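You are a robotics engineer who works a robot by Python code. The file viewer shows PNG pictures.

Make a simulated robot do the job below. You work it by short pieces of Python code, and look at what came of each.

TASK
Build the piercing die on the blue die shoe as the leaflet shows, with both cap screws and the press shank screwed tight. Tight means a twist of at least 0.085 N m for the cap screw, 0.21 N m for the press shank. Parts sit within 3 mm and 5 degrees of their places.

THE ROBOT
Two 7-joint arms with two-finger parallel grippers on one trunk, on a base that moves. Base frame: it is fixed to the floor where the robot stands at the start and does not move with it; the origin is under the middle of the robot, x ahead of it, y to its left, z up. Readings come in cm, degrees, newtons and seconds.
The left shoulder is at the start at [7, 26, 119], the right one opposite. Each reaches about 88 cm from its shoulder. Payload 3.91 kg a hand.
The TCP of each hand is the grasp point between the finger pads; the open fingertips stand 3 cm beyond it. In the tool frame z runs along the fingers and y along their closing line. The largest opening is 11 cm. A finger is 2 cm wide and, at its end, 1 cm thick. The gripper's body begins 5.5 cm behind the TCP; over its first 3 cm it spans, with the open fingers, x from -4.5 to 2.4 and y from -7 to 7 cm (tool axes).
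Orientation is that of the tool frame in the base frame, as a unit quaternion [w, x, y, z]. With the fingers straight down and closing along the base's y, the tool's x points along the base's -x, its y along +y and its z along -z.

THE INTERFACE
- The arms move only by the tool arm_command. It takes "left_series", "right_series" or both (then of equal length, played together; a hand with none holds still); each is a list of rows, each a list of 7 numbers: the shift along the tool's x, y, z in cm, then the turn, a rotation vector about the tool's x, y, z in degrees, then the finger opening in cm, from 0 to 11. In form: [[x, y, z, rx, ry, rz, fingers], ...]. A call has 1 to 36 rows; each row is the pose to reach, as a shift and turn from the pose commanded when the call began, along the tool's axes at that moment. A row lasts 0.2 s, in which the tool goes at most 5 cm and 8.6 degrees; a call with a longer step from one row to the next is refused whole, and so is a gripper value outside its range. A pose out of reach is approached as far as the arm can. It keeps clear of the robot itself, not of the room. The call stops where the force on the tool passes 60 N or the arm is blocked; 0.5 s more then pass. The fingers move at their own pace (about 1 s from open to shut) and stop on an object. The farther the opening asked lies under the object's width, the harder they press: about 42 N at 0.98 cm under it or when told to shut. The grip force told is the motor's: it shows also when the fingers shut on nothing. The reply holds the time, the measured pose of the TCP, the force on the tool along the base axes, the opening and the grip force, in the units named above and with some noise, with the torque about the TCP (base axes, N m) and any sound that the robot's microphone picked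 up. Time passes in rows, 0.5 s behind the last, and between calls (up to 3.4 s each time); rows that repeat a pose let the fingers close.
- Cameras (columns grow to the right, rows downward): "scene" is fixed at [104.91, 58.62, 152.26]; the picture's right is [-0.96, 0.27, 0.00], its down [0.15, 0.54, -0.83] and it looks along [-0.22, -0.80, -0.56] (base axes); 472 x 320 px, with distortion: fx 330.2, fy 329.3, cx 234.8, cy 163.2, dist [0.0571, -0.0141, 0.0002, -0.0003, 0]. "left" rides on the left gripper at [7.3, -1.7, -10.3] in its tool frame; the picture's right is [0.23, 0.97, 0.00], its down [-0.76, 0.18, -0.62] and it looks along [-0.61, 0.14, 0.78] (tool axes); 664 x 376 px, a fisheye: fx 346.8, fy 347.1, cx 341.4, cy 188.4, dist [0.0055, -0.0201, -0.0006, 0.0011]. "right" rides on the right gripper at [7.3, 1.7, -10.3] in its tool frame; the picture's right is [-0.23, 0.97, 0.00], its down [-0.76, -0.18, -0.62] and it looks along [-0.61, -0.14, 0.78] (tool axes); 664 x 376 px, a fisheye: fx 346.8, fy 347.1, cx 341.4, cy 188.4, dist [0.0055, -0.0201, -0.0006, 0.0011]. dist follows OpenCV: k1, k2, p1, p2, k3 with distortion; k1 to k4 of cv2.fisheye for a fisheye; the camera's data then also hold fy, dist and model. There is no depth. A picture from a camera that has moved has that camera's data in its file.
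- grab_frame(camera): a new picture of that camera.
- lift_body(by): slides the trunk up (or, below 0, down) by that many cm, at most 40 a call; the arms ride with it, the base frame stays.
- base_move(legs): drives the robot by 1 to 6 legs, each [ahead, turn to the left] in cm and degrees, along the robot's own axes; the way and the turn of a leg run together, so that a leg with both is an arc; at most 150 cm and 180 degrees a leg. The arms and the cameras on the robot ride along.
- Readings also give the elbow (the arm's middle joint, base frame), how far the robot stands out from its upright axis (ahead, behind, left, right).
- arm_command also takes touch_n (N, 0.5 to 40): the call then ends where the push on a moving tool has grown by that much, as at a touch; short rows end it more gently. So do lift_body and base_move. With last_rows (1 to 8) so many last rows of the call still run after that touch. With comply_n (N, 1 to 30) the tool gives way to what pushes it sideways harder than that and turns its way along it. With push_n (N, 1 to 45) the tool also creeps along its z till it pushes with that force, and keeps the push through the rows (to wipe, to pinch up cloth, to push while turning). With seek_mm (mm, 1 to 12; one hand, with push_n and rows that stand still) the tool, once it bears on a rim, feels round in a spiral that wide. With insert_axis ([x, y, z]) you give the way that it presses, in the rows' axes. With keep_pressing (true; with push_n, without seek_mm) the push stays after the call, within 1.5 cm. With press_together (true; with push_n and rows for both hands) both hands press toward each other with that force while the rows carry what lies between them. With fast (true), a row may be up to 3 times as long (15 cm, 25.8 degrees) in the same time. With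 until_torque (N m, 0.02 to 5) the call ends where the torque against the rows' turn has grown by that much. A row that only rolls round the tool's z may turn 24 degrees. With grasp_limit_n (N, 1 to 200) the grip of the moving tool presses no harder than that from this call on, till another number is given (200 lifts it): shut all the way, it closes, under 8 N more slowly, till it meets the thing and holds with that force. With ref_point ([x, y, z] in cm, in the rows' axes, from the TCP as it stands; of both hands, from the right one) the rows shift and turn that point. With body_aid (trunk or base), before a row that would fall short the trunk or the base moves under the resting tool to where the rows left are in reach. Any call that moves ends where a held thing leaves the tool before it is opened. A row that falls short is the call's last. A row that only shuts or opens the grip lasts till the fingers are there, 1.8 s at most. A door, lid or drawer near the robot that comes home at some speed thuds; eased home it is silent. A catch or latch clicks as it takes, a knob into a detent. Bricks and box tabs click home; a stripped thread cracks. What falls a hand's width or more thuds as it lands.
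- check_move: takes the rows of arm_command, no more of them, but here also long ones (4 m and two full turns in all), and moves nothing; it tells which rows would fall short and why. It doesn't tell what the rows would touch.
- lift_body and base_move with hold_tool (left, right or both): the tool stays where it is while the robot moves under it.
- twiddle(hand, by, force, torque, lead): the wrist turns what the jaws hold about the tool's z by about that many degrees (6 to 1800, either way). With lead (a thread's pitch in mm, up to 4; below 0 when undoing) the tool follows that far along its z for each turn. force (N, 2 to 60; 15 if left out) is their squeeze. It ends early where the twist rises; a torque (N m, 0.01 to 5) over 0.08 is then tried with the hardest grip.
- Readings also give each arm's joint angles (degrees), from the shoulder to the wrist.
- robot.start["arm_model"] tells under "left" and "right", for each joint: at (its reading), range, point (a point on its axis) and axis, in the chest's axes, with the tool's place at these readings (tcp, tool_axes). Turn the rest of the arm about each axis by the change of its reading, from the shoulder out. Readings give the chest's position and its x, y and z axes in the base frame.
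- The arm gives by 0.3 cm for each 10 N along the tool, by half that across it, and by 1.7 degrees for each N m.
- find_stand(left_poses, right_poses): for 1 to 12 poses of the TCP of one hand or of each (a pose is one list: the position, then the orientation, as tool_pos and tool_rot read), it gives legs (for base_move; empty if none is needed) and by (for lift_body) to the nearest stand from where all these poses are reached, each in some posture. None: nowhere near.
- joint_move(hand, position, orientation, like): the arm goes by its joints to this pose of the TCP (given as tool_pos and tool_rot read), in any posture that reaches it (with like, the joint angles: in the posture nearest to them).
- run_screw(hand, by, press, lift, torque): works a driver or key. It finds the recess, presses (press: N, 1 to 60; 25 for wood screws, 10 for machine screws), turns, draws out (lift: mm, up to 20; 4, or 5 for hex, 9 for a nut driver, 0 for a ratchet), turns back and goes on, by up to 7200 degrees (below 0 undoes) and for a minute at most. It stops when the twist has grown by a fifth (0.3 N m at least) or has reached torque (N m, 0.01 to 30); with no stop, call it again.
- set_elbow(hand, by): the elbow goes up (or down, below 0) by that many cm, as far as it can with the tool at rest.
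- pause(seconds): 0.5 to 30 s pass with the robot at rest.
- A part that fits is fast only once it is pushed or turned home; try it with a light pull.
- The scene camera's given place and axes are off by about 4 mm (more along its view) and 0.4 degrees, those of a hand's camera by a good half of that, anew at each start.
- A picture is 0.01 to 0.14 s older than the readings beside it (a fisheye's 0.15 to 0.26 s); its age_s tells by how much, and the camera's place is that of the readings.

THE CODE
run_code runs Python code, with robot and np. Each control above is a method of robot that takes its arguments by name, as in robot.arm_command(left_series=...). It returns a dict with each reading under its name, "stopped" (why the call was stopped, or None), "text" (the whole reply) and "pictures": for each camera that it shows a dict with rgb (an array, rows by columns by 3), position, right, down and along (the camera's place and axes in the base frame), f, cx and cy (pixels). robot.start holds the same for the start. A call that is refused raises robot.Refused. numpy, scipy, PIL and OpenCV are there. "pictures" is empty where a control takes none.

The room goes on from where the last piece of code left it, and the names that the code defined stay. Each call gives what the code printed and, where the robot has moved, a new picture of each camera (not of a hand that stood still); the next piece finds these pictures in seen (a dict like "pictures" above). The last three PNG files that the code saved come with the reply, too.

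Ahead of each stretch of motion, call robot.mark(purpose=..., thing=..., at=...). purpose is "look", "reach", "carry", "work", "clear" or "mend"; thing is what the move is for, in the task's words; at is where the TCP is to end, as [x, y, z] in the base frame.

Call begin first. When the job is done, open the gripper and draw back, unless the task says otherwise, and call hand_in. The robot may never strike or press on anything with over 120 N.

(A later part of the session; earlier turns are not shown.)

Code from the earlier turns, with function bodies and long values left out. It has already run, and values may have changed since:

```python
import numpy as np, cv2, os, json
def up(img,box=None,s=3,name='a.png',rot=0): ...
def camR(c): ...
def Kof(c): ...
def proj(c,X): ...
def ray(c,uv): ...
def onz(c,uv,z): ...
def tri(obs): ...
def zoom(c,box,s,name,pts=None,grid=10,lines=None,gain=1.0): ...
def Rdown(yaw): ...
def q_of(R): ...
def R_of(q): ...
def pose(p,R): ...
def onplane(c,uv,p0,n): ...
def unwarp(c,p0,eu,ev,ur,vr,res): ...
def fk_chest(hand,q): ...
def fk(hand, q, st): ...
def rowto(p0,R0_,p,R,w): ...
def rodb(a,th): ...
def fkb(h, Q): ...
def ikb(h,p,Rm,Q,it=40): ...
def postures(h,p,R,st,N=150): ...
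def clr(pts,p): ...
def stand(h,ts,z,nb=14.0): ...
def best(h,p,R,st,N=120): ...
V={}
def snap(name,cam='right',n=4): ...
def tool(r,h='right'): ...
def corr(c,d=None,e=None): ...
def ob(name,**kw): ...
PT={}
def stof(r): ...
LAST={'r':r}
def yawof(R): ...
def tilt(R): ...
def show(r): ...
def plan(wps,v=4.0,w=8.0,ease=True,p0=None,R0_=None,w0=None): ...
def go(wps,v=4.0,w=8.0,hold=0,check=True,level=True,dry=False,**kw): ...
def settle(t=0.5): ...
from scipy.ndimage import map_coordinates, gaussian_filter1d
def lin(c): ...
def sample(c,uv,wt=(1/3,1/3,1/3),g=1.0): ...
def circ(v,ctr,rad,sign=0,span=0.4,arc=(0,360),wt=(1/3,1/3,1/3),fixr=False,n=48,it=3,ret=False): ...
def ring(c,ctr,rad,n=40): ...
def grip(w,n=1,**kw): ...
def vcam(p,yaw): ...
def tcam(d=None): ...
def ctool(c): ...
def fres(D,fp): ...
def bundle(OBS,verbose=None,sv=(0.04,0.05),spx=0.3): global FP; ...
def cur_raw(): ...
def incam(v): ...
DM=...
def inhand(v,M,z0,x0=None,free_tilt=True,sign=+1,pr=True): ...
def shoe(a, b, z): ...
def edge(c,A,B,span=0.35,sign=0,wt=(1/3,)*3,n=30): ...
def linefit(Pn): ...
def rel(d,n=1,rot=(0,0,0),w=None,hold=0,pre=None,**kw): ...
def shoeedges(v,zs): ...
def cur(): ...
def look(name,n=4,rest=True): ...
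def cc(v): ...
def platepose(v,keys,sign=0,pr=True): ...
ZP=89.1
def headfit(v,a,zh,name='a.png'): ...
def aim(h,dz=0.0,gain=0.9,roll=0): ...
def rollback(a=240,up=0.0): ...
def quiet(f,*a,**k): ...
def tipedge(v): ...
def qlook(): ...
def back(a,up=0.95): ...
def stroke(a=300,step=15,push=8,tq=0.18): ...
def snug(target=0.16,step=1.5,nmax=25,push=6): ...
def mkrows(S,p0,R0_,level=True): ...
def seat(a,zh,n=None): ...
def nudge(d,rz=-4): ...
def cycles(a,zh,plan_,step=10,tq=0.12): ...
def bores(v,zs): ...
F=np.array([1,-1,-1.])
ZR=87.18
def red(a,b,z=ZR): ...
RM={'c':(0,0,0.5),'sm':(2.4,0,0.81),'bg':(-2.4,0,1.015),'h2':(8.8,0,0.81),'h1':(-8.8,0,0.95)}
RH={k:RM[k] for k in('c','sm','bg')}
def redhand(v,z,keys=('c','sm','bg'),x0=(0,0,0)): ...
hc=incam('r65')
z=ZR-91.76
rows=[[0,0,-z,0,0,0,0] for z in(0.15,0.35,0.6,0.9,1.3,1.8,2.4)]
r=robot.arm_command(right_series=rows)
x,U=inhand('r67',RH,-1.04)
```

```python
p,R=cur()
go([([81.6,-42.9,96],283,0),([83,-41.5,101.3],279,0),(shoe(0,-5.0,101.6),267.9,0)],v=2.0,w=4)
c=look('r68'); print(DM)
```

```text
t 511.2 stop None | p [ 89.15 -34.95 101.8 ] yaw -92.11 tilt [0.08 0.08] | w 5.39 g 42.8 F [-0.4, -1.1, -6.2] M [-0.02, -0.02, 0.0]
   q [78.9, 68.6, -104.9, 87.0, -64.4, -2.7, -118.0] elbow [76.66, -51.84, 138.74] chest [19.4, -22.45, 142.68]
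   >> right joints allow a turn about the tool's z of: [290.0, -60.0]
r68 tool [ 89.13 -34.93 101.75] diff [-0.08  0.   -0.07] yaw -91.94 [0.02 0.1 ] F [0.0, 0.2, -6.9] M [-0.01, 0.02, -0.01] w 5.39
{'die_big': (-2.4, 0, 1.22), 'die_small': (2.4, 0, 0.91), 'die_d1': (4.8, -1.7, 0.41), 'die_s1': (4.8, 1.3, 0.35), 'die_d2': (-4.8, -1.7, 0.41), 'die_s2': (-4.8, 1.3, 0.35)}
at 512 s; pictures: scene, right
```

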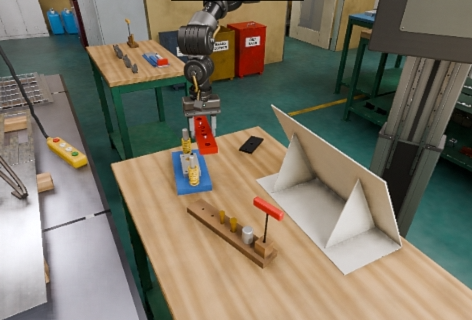

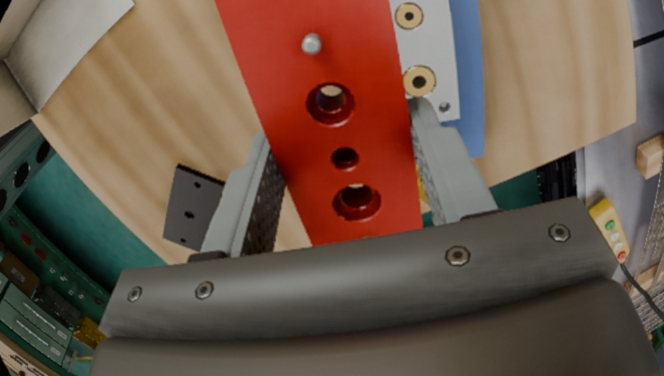

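```python
x,U=inhand('r68',RH,-1.04)
c=V['r68']; hc=incam('r68')
H=lambda X,c=c: c['tR'].inv().apply(np.array(X)-c['tp'])*F
L=[]
for a,rr,ri in[(2.4,0.91,0.35),(-2.4,1.22,0.5)]:
    p=H(shoe(a,0,ZP)); print('prior',p)
    o=circ(hc,p,ri,1,0.5); print(' inner',o[0].round(3),o[1],o[3]); L.append(ring(hc,o[0],o[1]))
    o=circ(hc,o[0],rr,1,0.15,wt=(0,0,1),arc=(-150,60)); print(' outer',o[0].round(3),o[1],o[3]); L.append(ring(hc,o[0],o[1]))
p=H(shoe(-4.8,1.3,ZP)); o=circ(hc,p,0.35,1,0.4); print('dowel',p,o[:2]); L.append(ring(hc,o[0],o[1]))
for b,z,a0,a1,sg in[(2.9,ZP,-5,3,0),(5.3,87.4,-9,3,0)]:
    E=edge(hc,H(shoe(a0,b,z)),H(shoe(a1,b,z)),0.7,sg,wt=(1,0,0)); print(b,linefit(E)); L.append(proj(hc,E))
for s in(1,-1):
    E=edge(hc,[1.8,2.69*s,-1.02],[6,2.69*s,-1.02],0.3,0,wt=(0,1,0)); print('holder edge',s,linefit(E))
zoom(c,(360,0,520,170),6,'a.png',lines=L,grid=20,gain=1.0)
```

```text
r68 in hand [-0.047, -0.002, -0.991, -0.001, -0.413, -0.213] res [[0.1, -0.1], [-0.1, 0.0], [-0.1, 0.0]]
prior [  2.4   -4.99 -12.66]
 inner [  2.35  -4.98 -12.66] 0.2879966190511754 0.005967975745895103
 outer [  2.36  -4.97 -12.66] 0.9643546874276587 0.005704567231775993
prior [ -2.4   -4.97 -12.65]
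 inner [ -2.51  -4.96 -12.65] 0.48569001039919424 0.00804413408560349
 outer [ -2.48  -4.94 -12.65] 1.2875173176208639 0.008614026589523685
dowel [ -4.81  -6.27 -12.65] (array([ -4.85,  -6.32, -12.65]), np.float64(0.16198873491663876))
2.9 (array([ -1.01,  -7.81, -12.65]), np.float64(0.13262171607862872), np.float64(0.009667551491385486))
5.3 (array([ -3.02, -10.44, -14.35]), np.float64(-0.11378303797268326), np.float64(0.019763433339267722))
holder edge 1 (array([ 3.9 ,  2.7 , -1.02]), np.float64(0.10933721928422807), np.float64(0.004467287342583975))
holder edge -1 (array([ 3.9 , -2.7 , -1.02]), np.float64(-0.4037251376442542), np.float64(0.02689345930643427))
at 512 s; pictures: a.png
```

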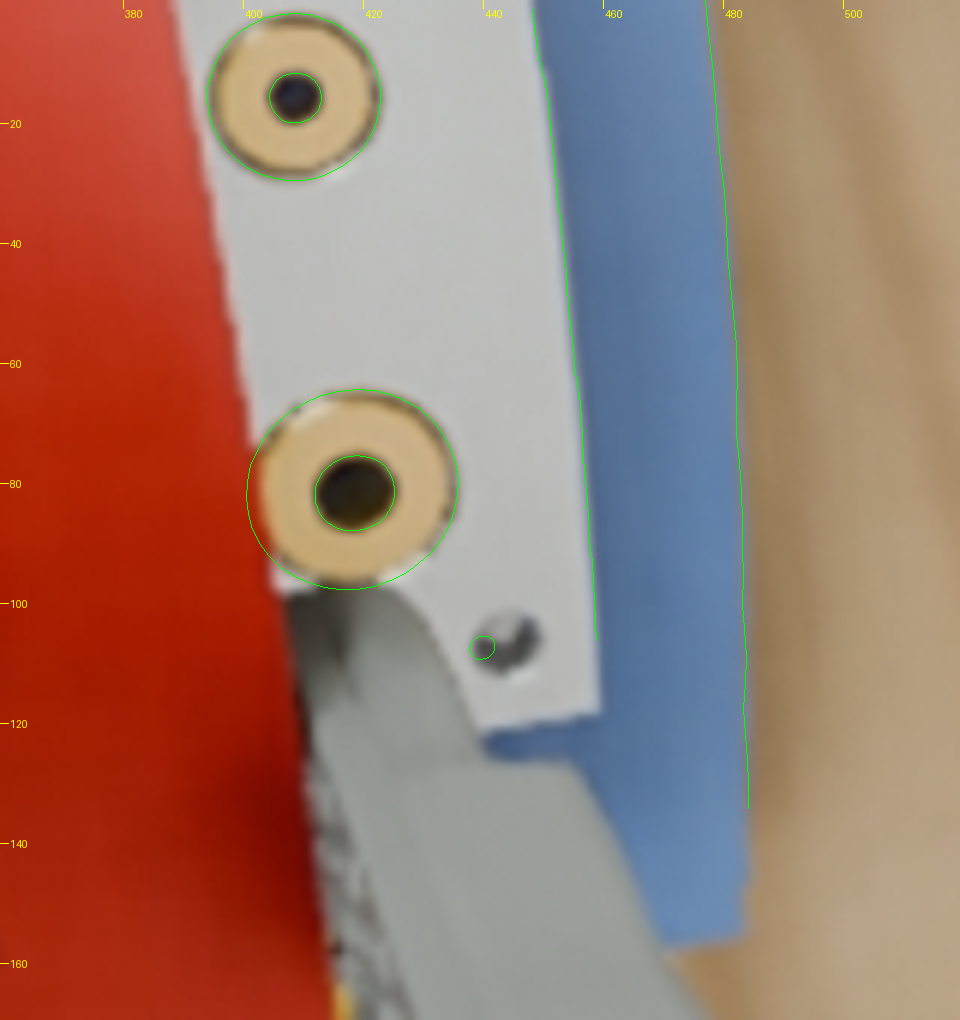

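```python
rows=[[0,1.5,0.1,0,0,0,0],[0,3.1,0.3,0,0,0,0],[0,4.3,0.5,0,0,0,0],[0,4.85,0.65,0,0,0,0],[0,4.94,0.8,0,0,0,0]]
r=robot.arm_command(right_series=rows); LAST['r']=r; show(r)
rows=[[0,0,0.13*i,0,0,0,0] for i in range(1,15)]
r=robot.arm_command(right_series=rows,touch_n=6); LAST['r']=r; show(r)
c=look('r69'); print(LAST['r']['right_mean force'])
```

```text
t 513.6 stop None | p [ 94.06 -35.02 100.91] yaw -91.94 tilt [0.08 0.08] | w 5.39 g 41.6 F [-0.8, -0.5, -7.1] M [-0.02, -0.01, -0.02]
   q [78.4, 63.2, -105.7, 71.2, -63.4, 3.3, -126.9] elbow [77.81, -48.78, 137.89] chest [19.44, -22.41, 142.68]
   >> right joints allow a turn about the tool's z of: [310.0, -50.0]
t 516.7 stop None | p [ 94.1  -34.87  99.23] yaw -92.11 tilt [0.09 0.24] | w 5.39 g 41.8 F [0.6, 2.5, -6.3] M [0.08, -0.04, -0.16]
   q [76.0, 62.0, -105.9, 69.2, -61.0, 3.7, -127.2] elbow [77.55, -47.9, 136.81] chest [19.42, -22.5, 142.79]
   >> right joints allow a turn about the tool's z of: [310.0, -50.0]
r69 tool [ 94.07 -34.85  99.23] diff [-0.07  0.04 -0.01] yaw -92.12 [0.03 0.23] F [0.9, 2.0, -7.2] M [0.07, -0.07, -0.08] w 5.39
[1.15, 1.88, -6.11]
at 517 s; pictures: scene, right
```

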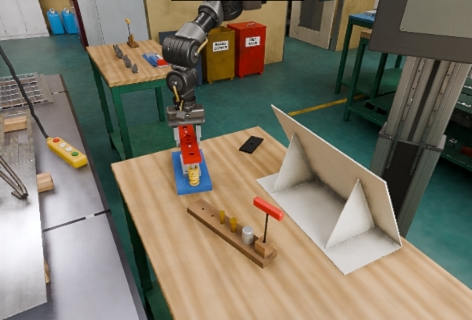

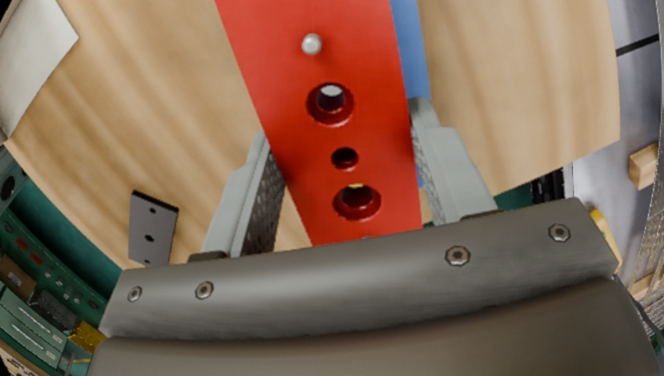

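```python
R=V['r69']['tR']; d=R.inv().apply([0.03,0.05,0])
rows=[[d[0],d[1],z,0,0,0.1,0] for z in list(np.arange(0.3,2.5,0.3))+list(np.arange(2.55,3.9,0.13))]
r=robot.arm_command(right_series=rows,touch_n=7); LAST['r']=r; show(r)
c=look('r70'); print(LAST['r']['right_mean force'])
s=robot.grab_frame(camera='scene')['pictures']['scene']; zoom(s,(150,90,250,200),8,'a.png',grid=20)
```

```text
t 520.3 stop stopped in row 13 (right hand): the force on the tool changed by as much as was asked; the commanded pose now lies on the row's line, as far along as the tool got | p [ 93.97 -34.93  96.64] yaw -92.11 tilt [-0.   -0.16] | w 5.39 g 41.7 F [1.2, -0.4, -3.9] M [-0.17, -0.07, 0.07]
   q [72.8, 59.6, -106.3, 65.3, -58.2, 4.3, -127.9] elbow [77.83, -46.98, 135.29] chest [19.4, -22.44, 142.6]
   >> right joints allow a turn about the tool's z of: [320.0, -50.0]
   >> stopped in row 13 (right hand): the force on the tool changed by as much as was asked; the commanded pose now lies on the row's line, as far along as the tool got
r70 tool [ 94.05 -34.91  96.58] diff [ 0.23  0.01 -0.13] yaw -92.15 [-0.04 -0.24] F [-0.4, 0.5, -4.4] M [0.13, -0.03, 0.01] w 5.39
[0.06, 0.01, -3.89]
at 521 s; pictures: scene, right, a.png
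```

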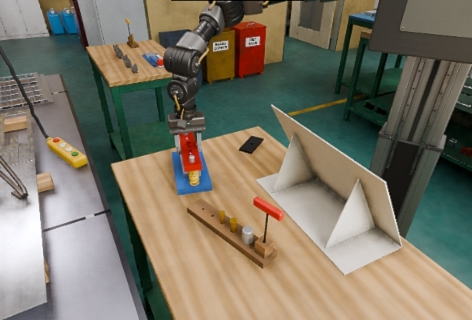

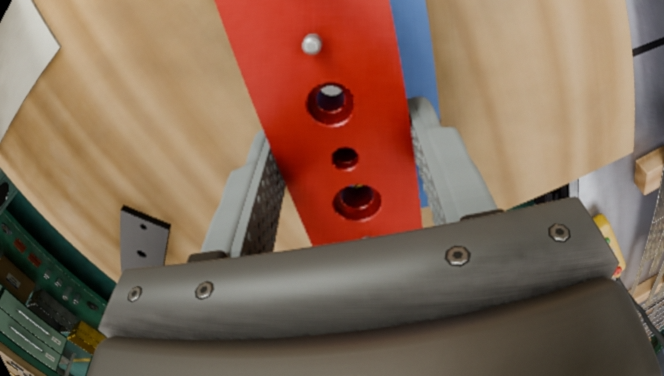

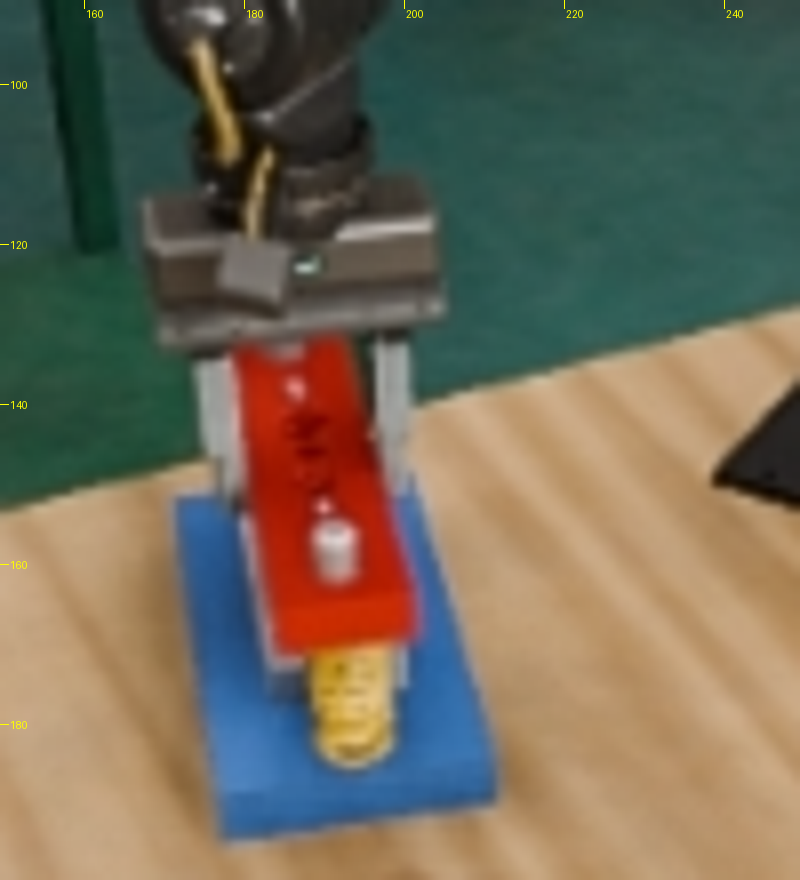

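```python
r=rel([0,0,0.3],n=3,hold=2); print(r['right_mean force'])
c=look('r71'); print(LAST['r']['right_mean force'])
```

```text
t 521.9 stop None | p [ 93.94 -34.92  96.64] yaw -92.11 tilt [-0.   -0.16] | w 5.39 g 41.7 F [1.6, 0.4, 2.0] M [0.02, 0.05, -0.01]
   q [72.7, 59.6, -106.3, 65.2, -58.1, 4.4, -128.0] elbow [77.92, -47.02, 135.48] chest [19.31, -22.53, 142.66]
   >> right joints allow a turn about the tool's z of: [320.0, -50.0]
[2.5, 0.12, 2.95]
r71 tool [ 94.05 -34.91  96.58] diff [ 0.22  0.01 -0.13] yaw -92.16 [-0.02 -0.24] F [3.2, 1.0, 2.0] M [-0.04, 0.01, -0.05] w 5.39
[2.28, 0.25, 2.86]
at 522 s; pictures: scene
```

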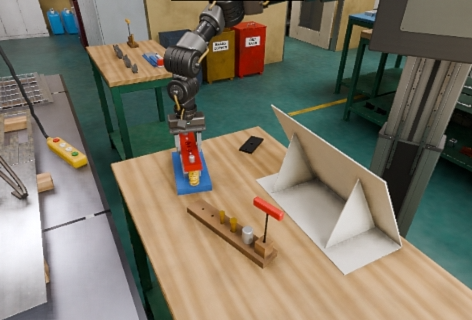

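```python
print([k for k in V.keys()])
for k in ['pu_big','pu_small','shank','keyhole']: print(k,PT[k])
# views that show the large punch well
for k,c in V.items():
    try:
        if 'rgb' not in c: continue
        cc=corr(c); uv=proj(cc,PT['pu_big']); dist=np.linalg.norm(cc['position']-PT['pu_big']); h,w_=c['rgb'].shape[:2]
        if 0<uv[0]<w_ and 0<uv[1]<h and dist<45: print(k,uv.round(0),round(dist,1),np.round(cc['position'],1))
    except Exception as e: pass
zoom(V['r61'],(0,40,260,290),4,'a.png',grid=20)
s=robot.grab_frame(camera='scene')['pictures']['scene']; zoom(s,(180,185,300,280),8,'b.png',grid=20)
```

```text
['r1', 'l1', 's1', 'l2', 'l3', 'r3', 'r0', 'l0', 'r4', 'r5', 'r6', 'r6b', 'r7', 'r8', 'r9', 'r10', 'r11', 'r12', 'r13', 'r14', 'r15', 'r16', 'r17', 'r18', 'r19', 'r20', 'r21', 'r22', 'r23', 'r24', 'r25', 'r26', 'r27', 'r28', 'r29', 'r30', 's30', 'l30', 'r31', 'r32', 'r33', 'r34', 'r35', 'r36', 'r37', 'r38', 'k101', 'k102', 'k103', 'k104', 'r40', 'k105', 'k106', 'k107', 'k108', 'k109', 'k110', 'k111', 'k112', 'k113', 'k114', 'k115', 'k116', 'k117', 'k118', 'k119', 'k120', 'r41', 'r42', 'r43', 'r44', 'r45', 'r46', 'r47', 'r48', 'r49', 'r50', 'r51', 'r52', 'r53', 'r54', 'r55', 'r56', 'r57', 'r58', 'r59', 'r60', 'r61', 'r62', 'r63', 'r64', 'r65', 'r66', 'r67', 'r68', 'r69', 'r70', 'r71']
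pu_big [87.68 -2.99 90.85]
pu_small [89.84 -6.65 90.81]
shank [85.15  1.36 90.84]
keyhole [82.41  6.02 90.63]
r5 [489. 233.] 32.9 [105.8 -21.2 111.4]
r6 [532. 362.] 28.7 [107.2 -22.5  98.9]
r6b [532. 362.] 28.7 [107.1 -22.5  99. ]
r7 [531. 363.] 28.7 [107.1 -22.6  98.9]
r8 [508. 285.] 31.6 [107.  -22.5 106.4]
r9 [531. 370.] 28.7 [107.7 -22.1  98.3]
r10 [525. 358.] 29.0 [107.5 -22.3  99.6]
r11 [525. 358.] 29.0 [107.5 -22.3  99.5]
r28 [368. 161.] 31.3 [ 80.3  13.2 116.7]
r29 [368. 197.] 27.4 [ 80.2  13.1 111.8]
r30 [364. 142.] 34.0 [ 80.1  13.  119.8]
r33 [640.   2.] 36.3 [ 85.5 -29.8 115.2]
r35 [644.  14.] 36.3 [ 85.4 -30.  115. ]
r38 [648.  17.] 35.6 [ 85.2 -29.8 114.2]
r41 [368. 162.] 30.9 [ 79.9  12.8 116.2]
r42 [369. 195.] 27.6 [ 80.2  13.1 112. ]
r59 [196. 159.] 29.0 [101.7   9.7 112.9]
r60 [141. 266.] 21.8 [101.6   9.7 101.8]
r61 [151. 242.] 22.8 [101.7   9.6 103.6]
at 522 s; pictures: a.png, b.png
```

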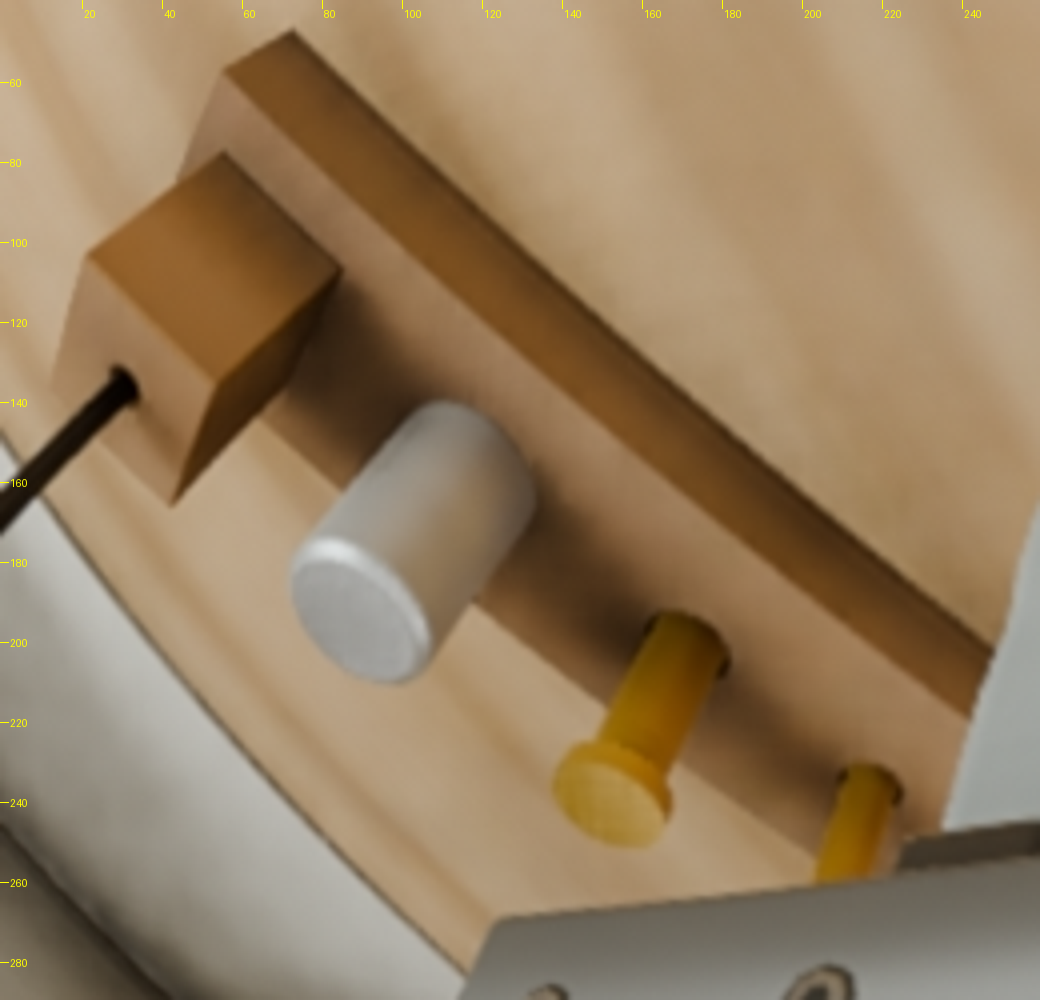

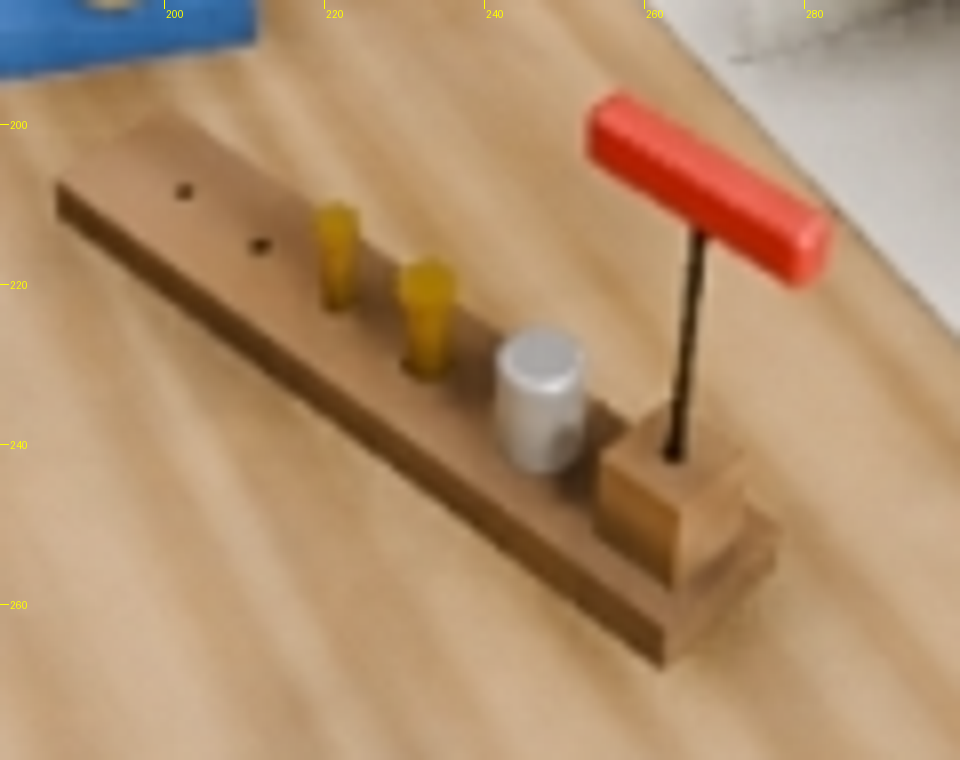

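```python
robot.mark(purpose='clear',thing='red punch holder',at=[94.05,-34.9,101.5])
grip(7.0)
robot.mark(purpose='reach',thing='small punch',at=[89.84,-6.65,92.85])
go([([94.05,-34.9,101.0],268,7.0),([93.5,-30,103],268,5.5),([91,-14,102],268,3.6),([89.9,-7.0,98],268,3.4),([89.84,-6.65,95.3],268,3.4)],v=3.0,w=6)
c=look('r72')
```

```text
t 524.5 stop None | p [ 94.13 -34.98  96.56] yaw -92.11 tilt [-0.17 -0.16] | w 7.0 g 0.1 F [-0.1, 0.0, 0.7] M [-0.02, -0.02, 0.01]
   q [72.6, 59.4, -106.3, 64.8, -58.1, 4.5, -128.1] elbow [77.76, -46.83, 135.16] chest [19.28, -22.54, 142.66]
   >> right joints allow a turn about the tool's z of: [320.0, -50.0]
t 527.7 stop None | p [89.89 -6.6  95.02] yaw -92.11 tilt [0. 0.] | w 3.48 g 0.1 F [-0.4, -1.4, -0.1] M [-0.02, -0.01, -0.04]
   q [73.2, 20.9, -106.2, 35.9, -63.9, 8.0, -117.1] elbow [74.56, -22.33, 131.23] chest [19.35, -22.47, 142.72]
   >> right joints allow a turn about the tool's z of: [360.0, -80.0]
r72 tool [89.91 -6.59 95.03] diff [ 0.01 -0.03 -0.03] yaw -92.11 [-0.02  0.09] F [0.4, 0.0, -0.2] M [0.02, 0.0, -0.01] w 3.48
at 528 s; pictures: scene, right
```

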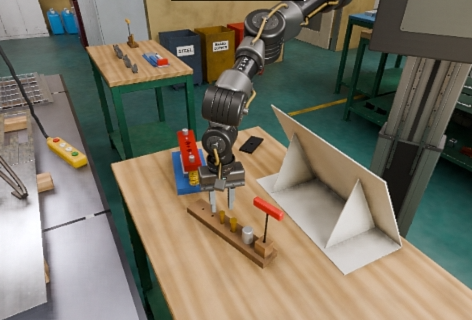

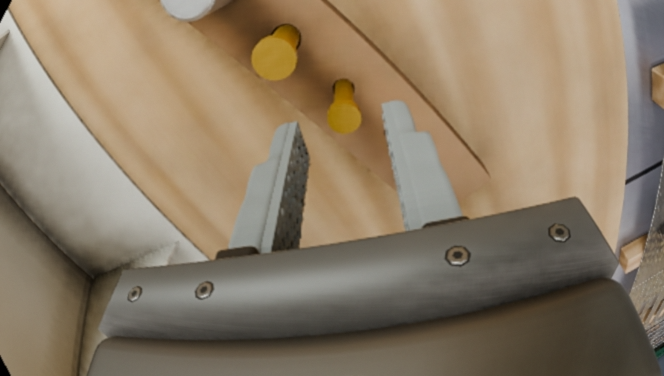

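```python
c=V['r72']; hc=incam('r72'); H=lambda X,c=c: c['tR'].inv().apply(np.array(X)-c['tp'])*F
L=[]
for k,rr in[('pu_small',0.78),('pu_big',0.97)]:
    p=H(PT[k]); o=circ(hc,p,rr,1,0.25,wt=(0,0,1),arc=(50,310)); print(k,p,o[0].round(3),o[1],o[3]); L.append(ring(hc,o[0],o[1]))
    o=circ(hc,H([*PT[k][:2],86.9]),rr*0.7,1,0.35,wt=(1,0,0),arc=(-70,70)); print('  hole',o[0].round(3),o[1]); L.append(ring(hc,o[0],o[1]))
zoom(c,(230,0,420,160),6,'a.png',lines=L,grid=20)
s=robot.grab_frame(camera='scene')['pictures']['scene']; zoom(s,(160,115,260,215),8,'b.png',grid=20)
```

```text
pu_small [-0.08  0.07 -4.23] [-0.04  0.03 -4.23] 0.7370716316862316 0.006645516099908877
  hole [-0.08  0.02 -8.13] 0.630827810829676
pu_big [ 3.5   2.36 -4.19] [ 3.69  2.35 -4.19] 0.988749671488408 0.0442104942379349
  hole [ 3.58  2.31 -8.14] 0.8263054957087187
at 528 s; pictures: a.png, b.png
```

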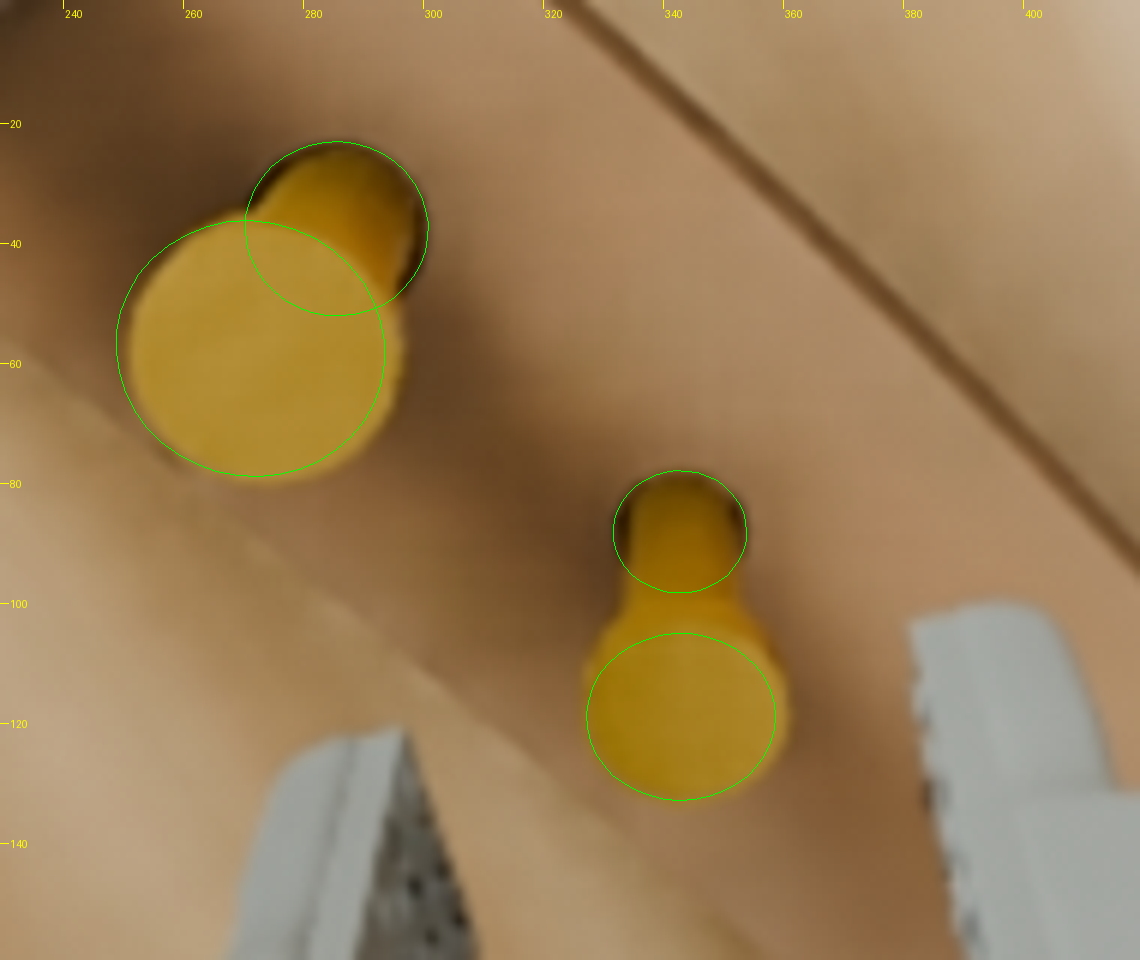

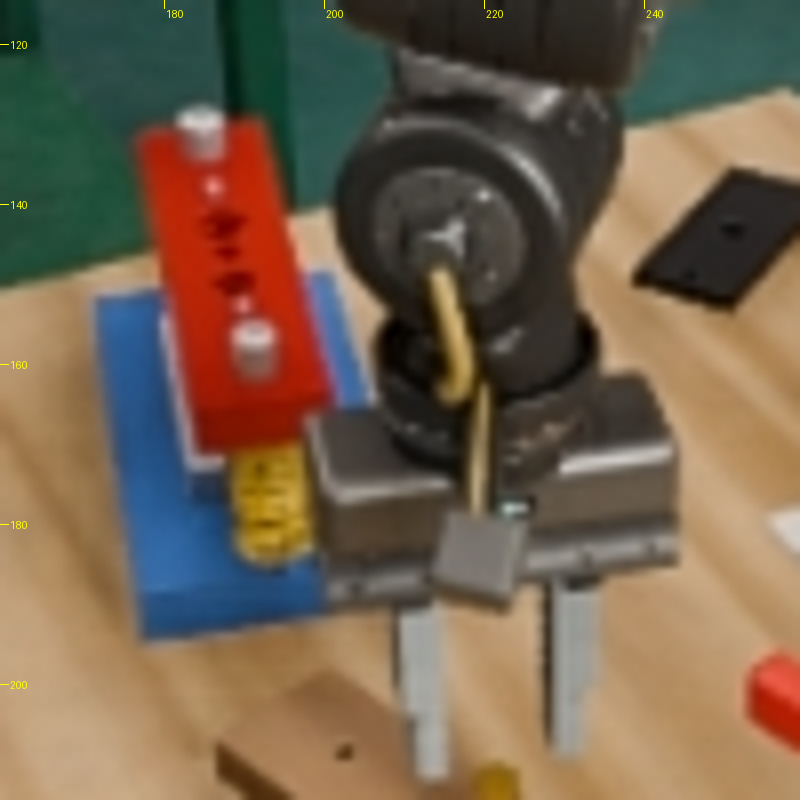

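```python
r=rel([-0.05,0,2.25],n=3,w=3.0,touch_n=6)
grip(0,grasp_limit_n=25)
c=look('r73')
robot.mark(purpose='carry',thing='small punch',at=list(map(float,shoe(2.4,0,98.7))))
if 1.3<c['w']<1.7:
    rows=[[0,0,-z,0,0,0,0] for z in(0.3,0.8,1.5,2.3,3.3,4.5)]
    r=robot.arm_command(right_series=rows); LAST['r']=r; show(r)
    c=look('r74'); zoom(c,(270,60,420,210),6,'a.png',grid=20)
```

```text
t 529.5 stop None | p [89.98 -6.74 92.8 ] yaw -92.11 tilt [0. 0.] | w 3.0 g 0.0 F [-0.4, 0.3, 0.2] M [-0.01, 0.01, 0.0]
   q [70.8, 17.6, -109.0, 28.4, -61.5, 11.9, -119.3] elbow [73.47, -20.62, 129.74] chest [19.18, -22.36, 142.7]
   >> right joints allow a turn about the tool's z of: [330.0, -80.0]
t 531.1 stop None | p [89.87 -6.82 92.86] yaw -92.11 tilt [0.24 0.08] | w 1.47 g 24.1 F [0.8, -0.1, 0.4] M [0.01, 0.05, -0.02]
   q [70.9, 18.1, -108.5, 29.6, -61.5, 10.9, -118.9] elbow [73.9, -21.04, 129.64] chest [19.18, -22.39, 142.7]
   >> right joints allow a turn about the tool's z of: [330.0, -80.0]
r73 tool [89.87 -6.82 92.87] diff [-0.01 -0.03  0.02] yaw -92.14 [0.23 0.1 ] F [0.0, -0.9, 1.5] M [-0.02, -0.01, -0.02] w 1.47
t 533.1 stop None | p [89.77 -6.58 97.36] yaw -92.11 tilt [0.24 0.08] | w 1.47 g 24.9 F [0.5, -0.1, -0.3] M [-0.04, -0.02, -0.04]
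   q [75.5, 23.9, -104.5, 42.8, -66.2, 5.2, -114.5] elbow [76.1, -23.89, 132.92] chest [19.17, -22.38, 142.7]
   >> right joints allow a turn about the tool's z of: [360.0, -80.0]
r74 tool [89.77 -6.72 97.28] diff [-0.04 -0.26 -0.1 ] yaw -92.16 [0.21 0.08] F [-0.2, 0.4, -0.8] M [0.02, -0.01, -0.01] w 1.47
at 534 s; pictures: scene, right, a.png
```

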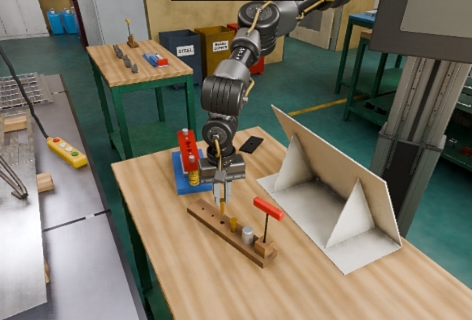

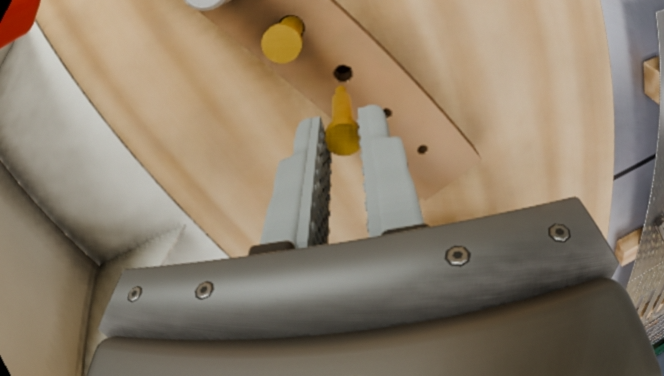

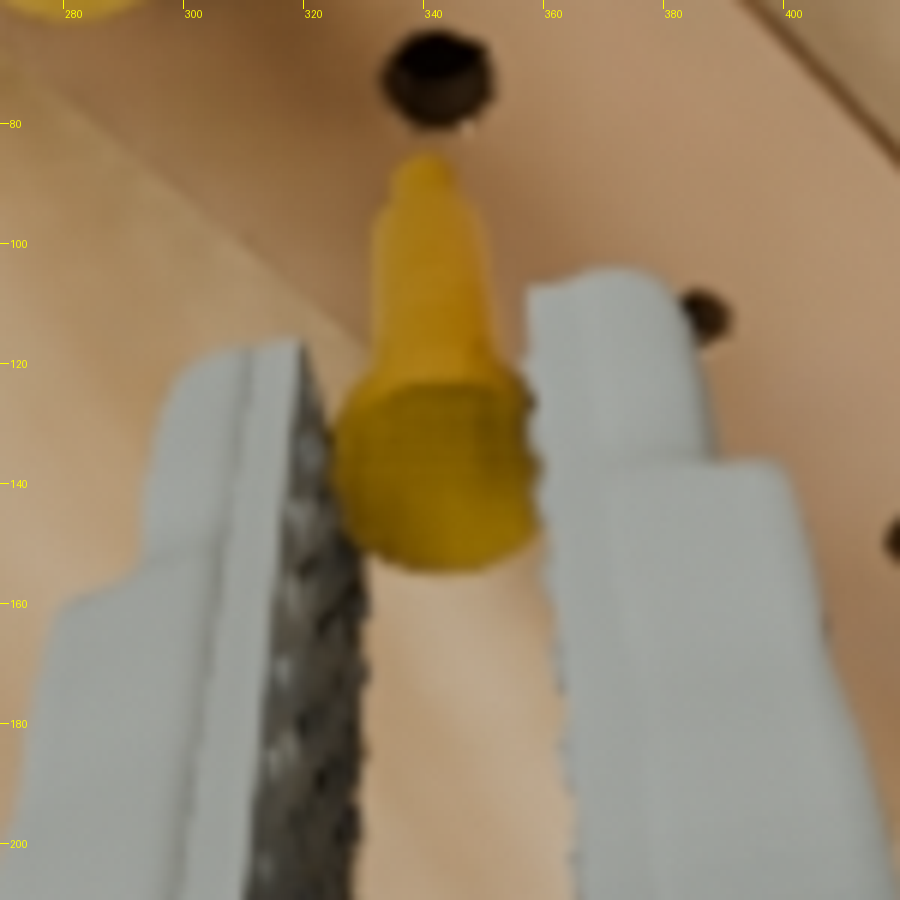

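```python
hc=incam('r74')
o=circ(hc,[0.1,0,-2.05],0.75,1,0.25,wt=(0,0,1),arc=(120,240),fixr=True); print('head',o[:2])
print('tip',onz(hc,np.array([340.5,85.]),-7.75))
ZH=95.58
go([([90,-9,102],268,0),([90.8,-22,105],268,0),([92.5,-31,105],268,0),(shoe(2.3,0,104.4),268,0)],v=3.0,w=6)
c=look('r75'); zoom(c,(270,10,420,180),6,'a.png',grid=20,gain=1.3)
```

```text
head (array([ 0.12, -0.01, -2.05]), 0.75)
tip [ 0.3   0.07 -7.75]
t 536.5 stop None | p [ 94.18 -32.94 104.32] yaw -92.11 tilt [0.24 0.08] | w 1.47 g 24.4 F [-0.4, -0.1, -0.8] M [0.0, 0.0, 0.01]
   q [80.6, 62.6, -100.9, 72.5, -70.1, 1.4, -125.6] elbow [77.98, -48.18, 138.8] chest [19.22, -22.36, 142.7]
   >> right joints allow a turn about the tool's z of: [300.0, -50.0]
r75 tool [ 94.28 -32.97 104.3 ] diff [ 0.21 -0.05 -0.06] yaw -92.16 [0.22 0.06] F [-0.2, -0.4, -0.1] M [0.0, -0.03, -0.03] w 1.47
at 537 s; pictures: scene, right, a.png
```

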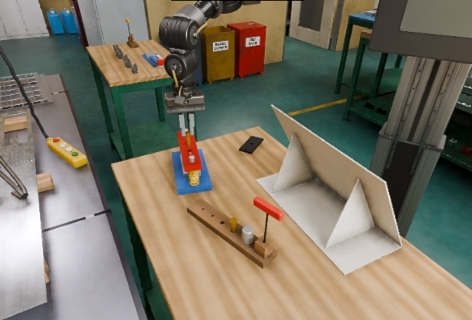

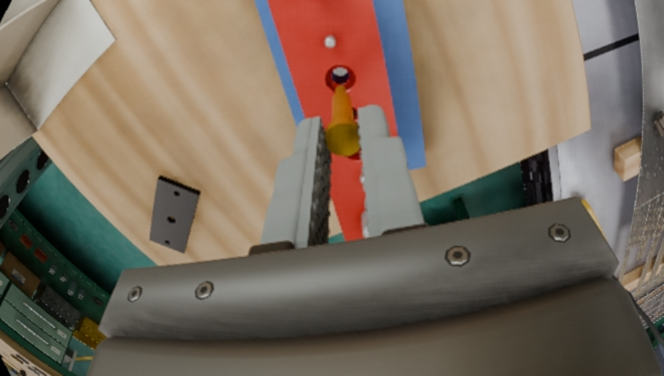

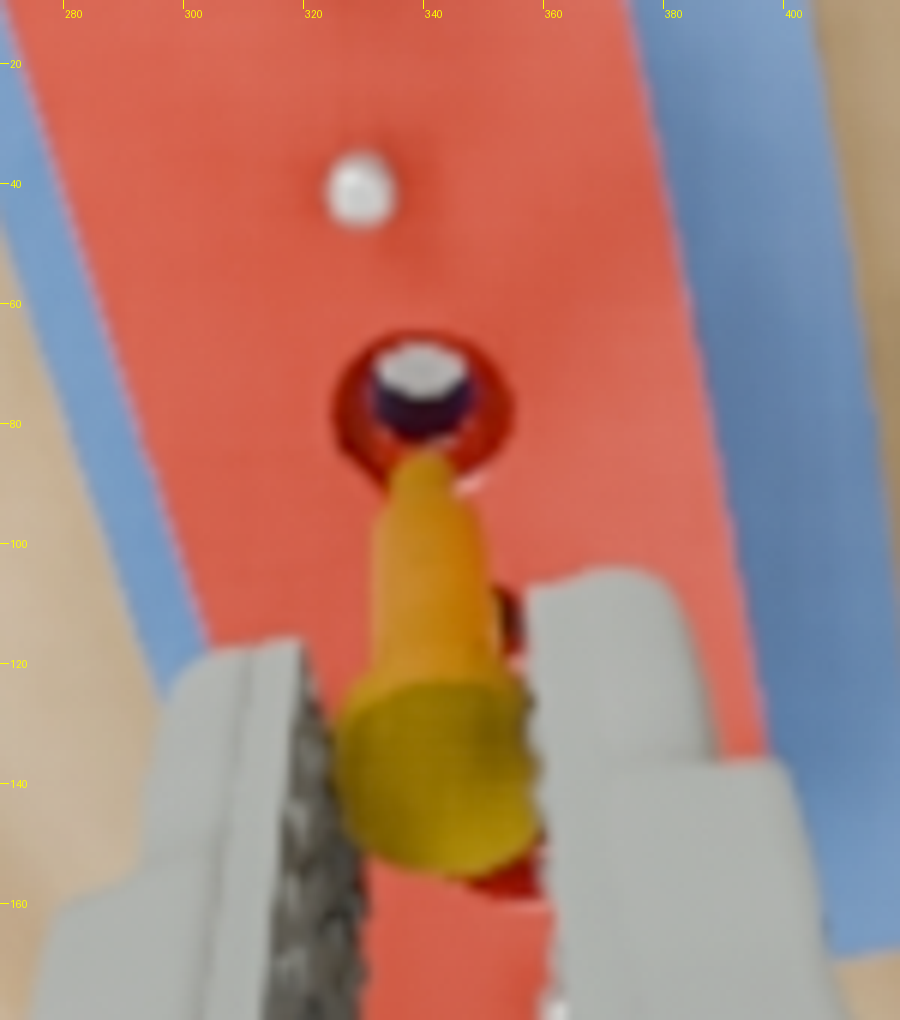

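```python
c=V['r75']; hc=incam('r75'); H=lambda X,c=c: c['tR'].inv().apply(np.array(X)-c['tp'])*F
p=H(shoe(2.4,0,ZH)); o=circ(hc,p,0.84,1,0.25,wt=(1,0.5,0),arc=(-130,130)); print(p,o[:4])
for s in(1,-1):
    E=edge(hc,[0,2.69*s,p[2]],[4,2.69*s,p[2]],0.4,0,wt=(1,0,-1)); print('holder edge',s,linefit(E))
# punch shaft silhouettes
for z in(-4.0,-5.0,-6.0):
    ys=np.linspace(-0.9,0.9,91); I=sample(hc,proj(hc,np.c_[0.1+0*ys,ys,z+0*ys]),(0,0,1)); G=gaussian_filter1d(I,1.5,order=1)
    print(z,ys[G.argmin()],ys[G.argmax()])
zoom(c,(300,40,390,170),8,'a.png',grid=20,gain=1.3,lines=[ring(hc,o[0],o[1]),ring(hc,[0.1,0.04,-7.65],0.25),ring(hc,[0.1,0.04,-6.5],0.48),ring(hc,[0.12,0,-2.05],0.75)])
```

```text
[ 0.27  0.12 -8.72] (array([ 0.34,  0.1 , -8.72]), np.float64(0.8615438666763519), array([339.85,  78.38]), np.float64(0.008623945998934648))
holder edge 1 (array([ 2.  ,  2.8 , -8.72]), np.float64(0.017334286528548966), np.float64(0.004727052105232151))
holder edge -1 (array([ 2.  , -2.6 , -8.72]), np.float64(0.1870658317379566), np.float64(0.005225069877122047))
-4.0 -0.66 -0.48000000000000004
-5.0 -0.52 0.4800000000000001
-6.0 -0.4 0.4800000000000001
at 537 s; pictures: a.png
```

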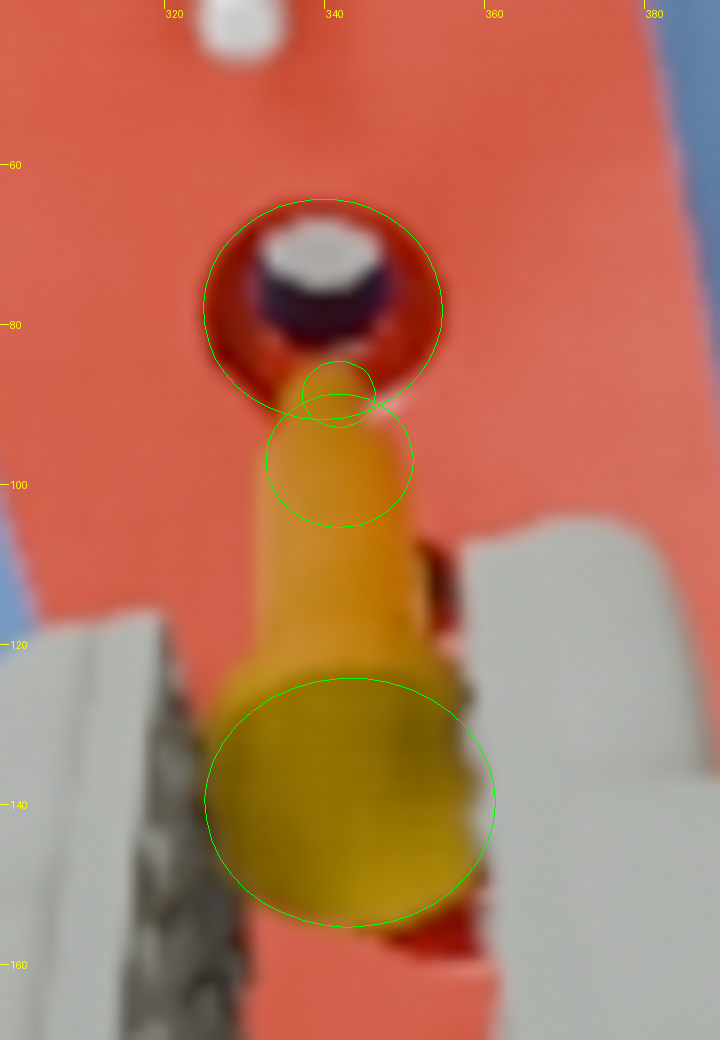

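```python
zs=[0.2,0.5,0.8,1.1,1.35,1.6,1.85,2.1,2.35,2.6,2.85,3.15,3.5,3.9,4.3,4.7,5.05,5.3,5.5]
rows=[[0.21*min(1,(i+1)/2),-0.03,z,0,0,0,0] for i,z in enumerate(zs)]
r=robot.arm_command(right_series=rows,touch_n=4); LAST['r']=r; show(r)
c=look('r76'); zoom(c,(270,40,420,210),6,'a.png',grid=20,gain=1.3)
```

```text
t 541.4 stop None | p [ 94.14 -32.72  98.91] yaw -92.11 tilt [0.24 0.08] | w 1.47 g 24.3 F [-0.1, -0.9, -0.9] M [-0.02, -0.03, 0.01]
   q [74.0, 59.3, -101.7, 67.0, -63.2, 2.0, -127.0] elbow [77.73, -46.39, 135.98] chest [19.19, -22.38, 142.7]
   >> right joints allow a turn about the tool's z of: [310.0, -50.0]
r76 tool [ 94.1  -32.68  98.87] diff [-0.03  0.1   0.02] yaw -92.11 [0.27 0.1 ] F [0.8, 0.0, -1.4] M [-0.04, -0.07, 0.02] w 1.47
at 542 s; pictures: scene, right, a.png
```

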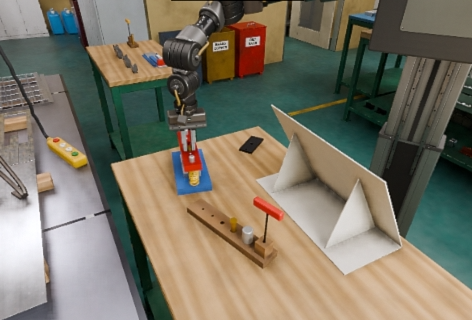

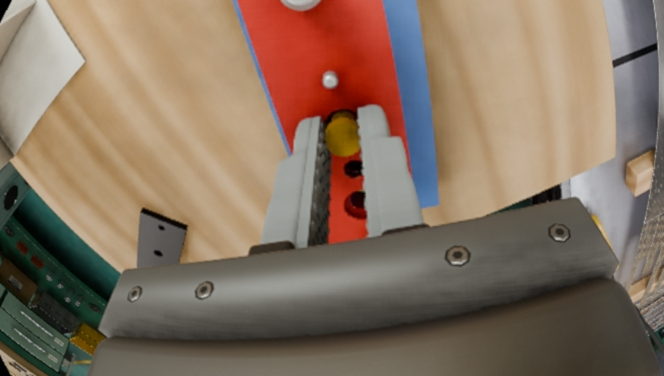

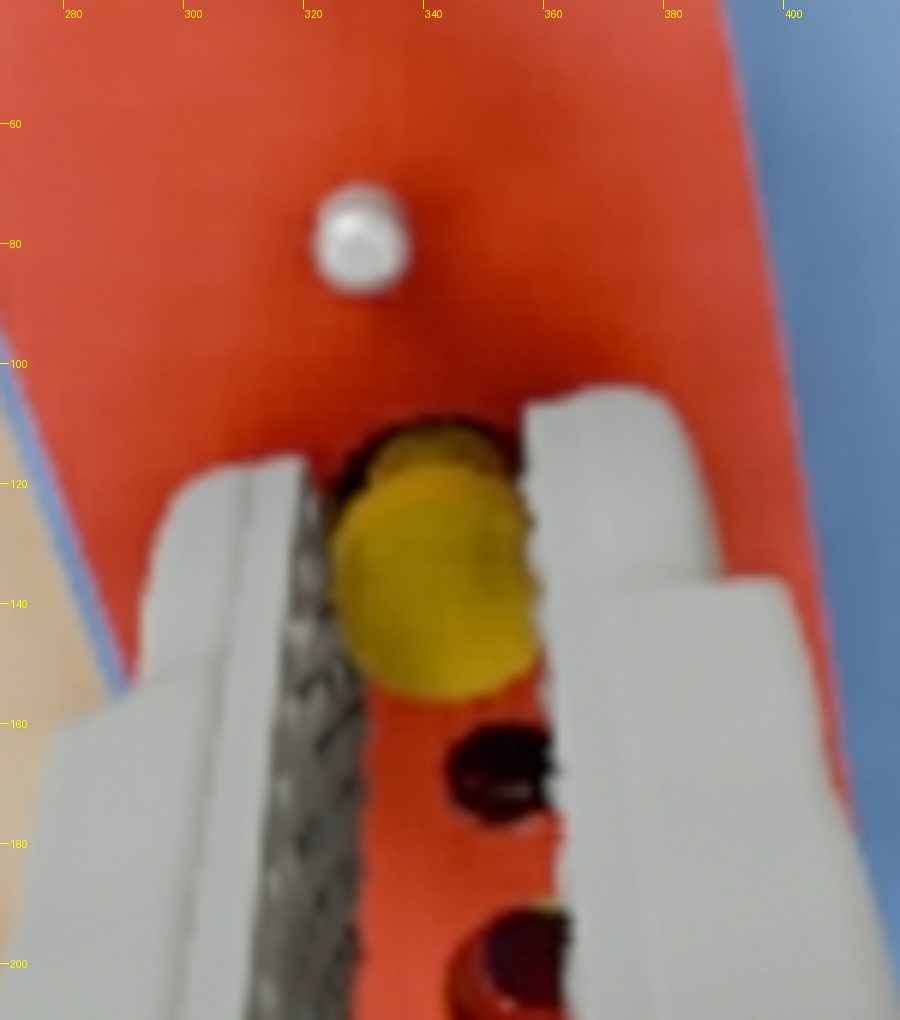

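```python
robot.mark(purpose='clear',thing='small punch',at=[94.1,-32.7,102])
grip(3.4)
c=look('r77'); zoom(c,(270,60,420,230),6,'a.png',grid=20,gain=1.3)
```

```text
t 542.6 stop None | p [ 94.27 -32.71  98.98] yaw -92.11 tilt [-0.24  0.25] | w 3.37 g 0.0 F [-0.1, 0.4, 0.7] M [-0.01, 0.0, 0.0]
   q [73.9, 59.0, -101.7, 66.3, -63.3, 2.7, -127.4] elbow [78.22, -46.23, 136.16] chest [19.19, -22.38, 142.7]
   >> right joints allow a turn about the tool's z of: [310.0, -50.0]
r77 tool [ 94.26 -32.72  98.97] diff [-0.03 -0.02 -0.04] yaw -92.10 [-0.22  0.21] F [-0.6, -0.3, -0.5] M [-0.03, 0.0, -0.01] w 3.37
at 543 s; pictures: scene, right, a.png
```

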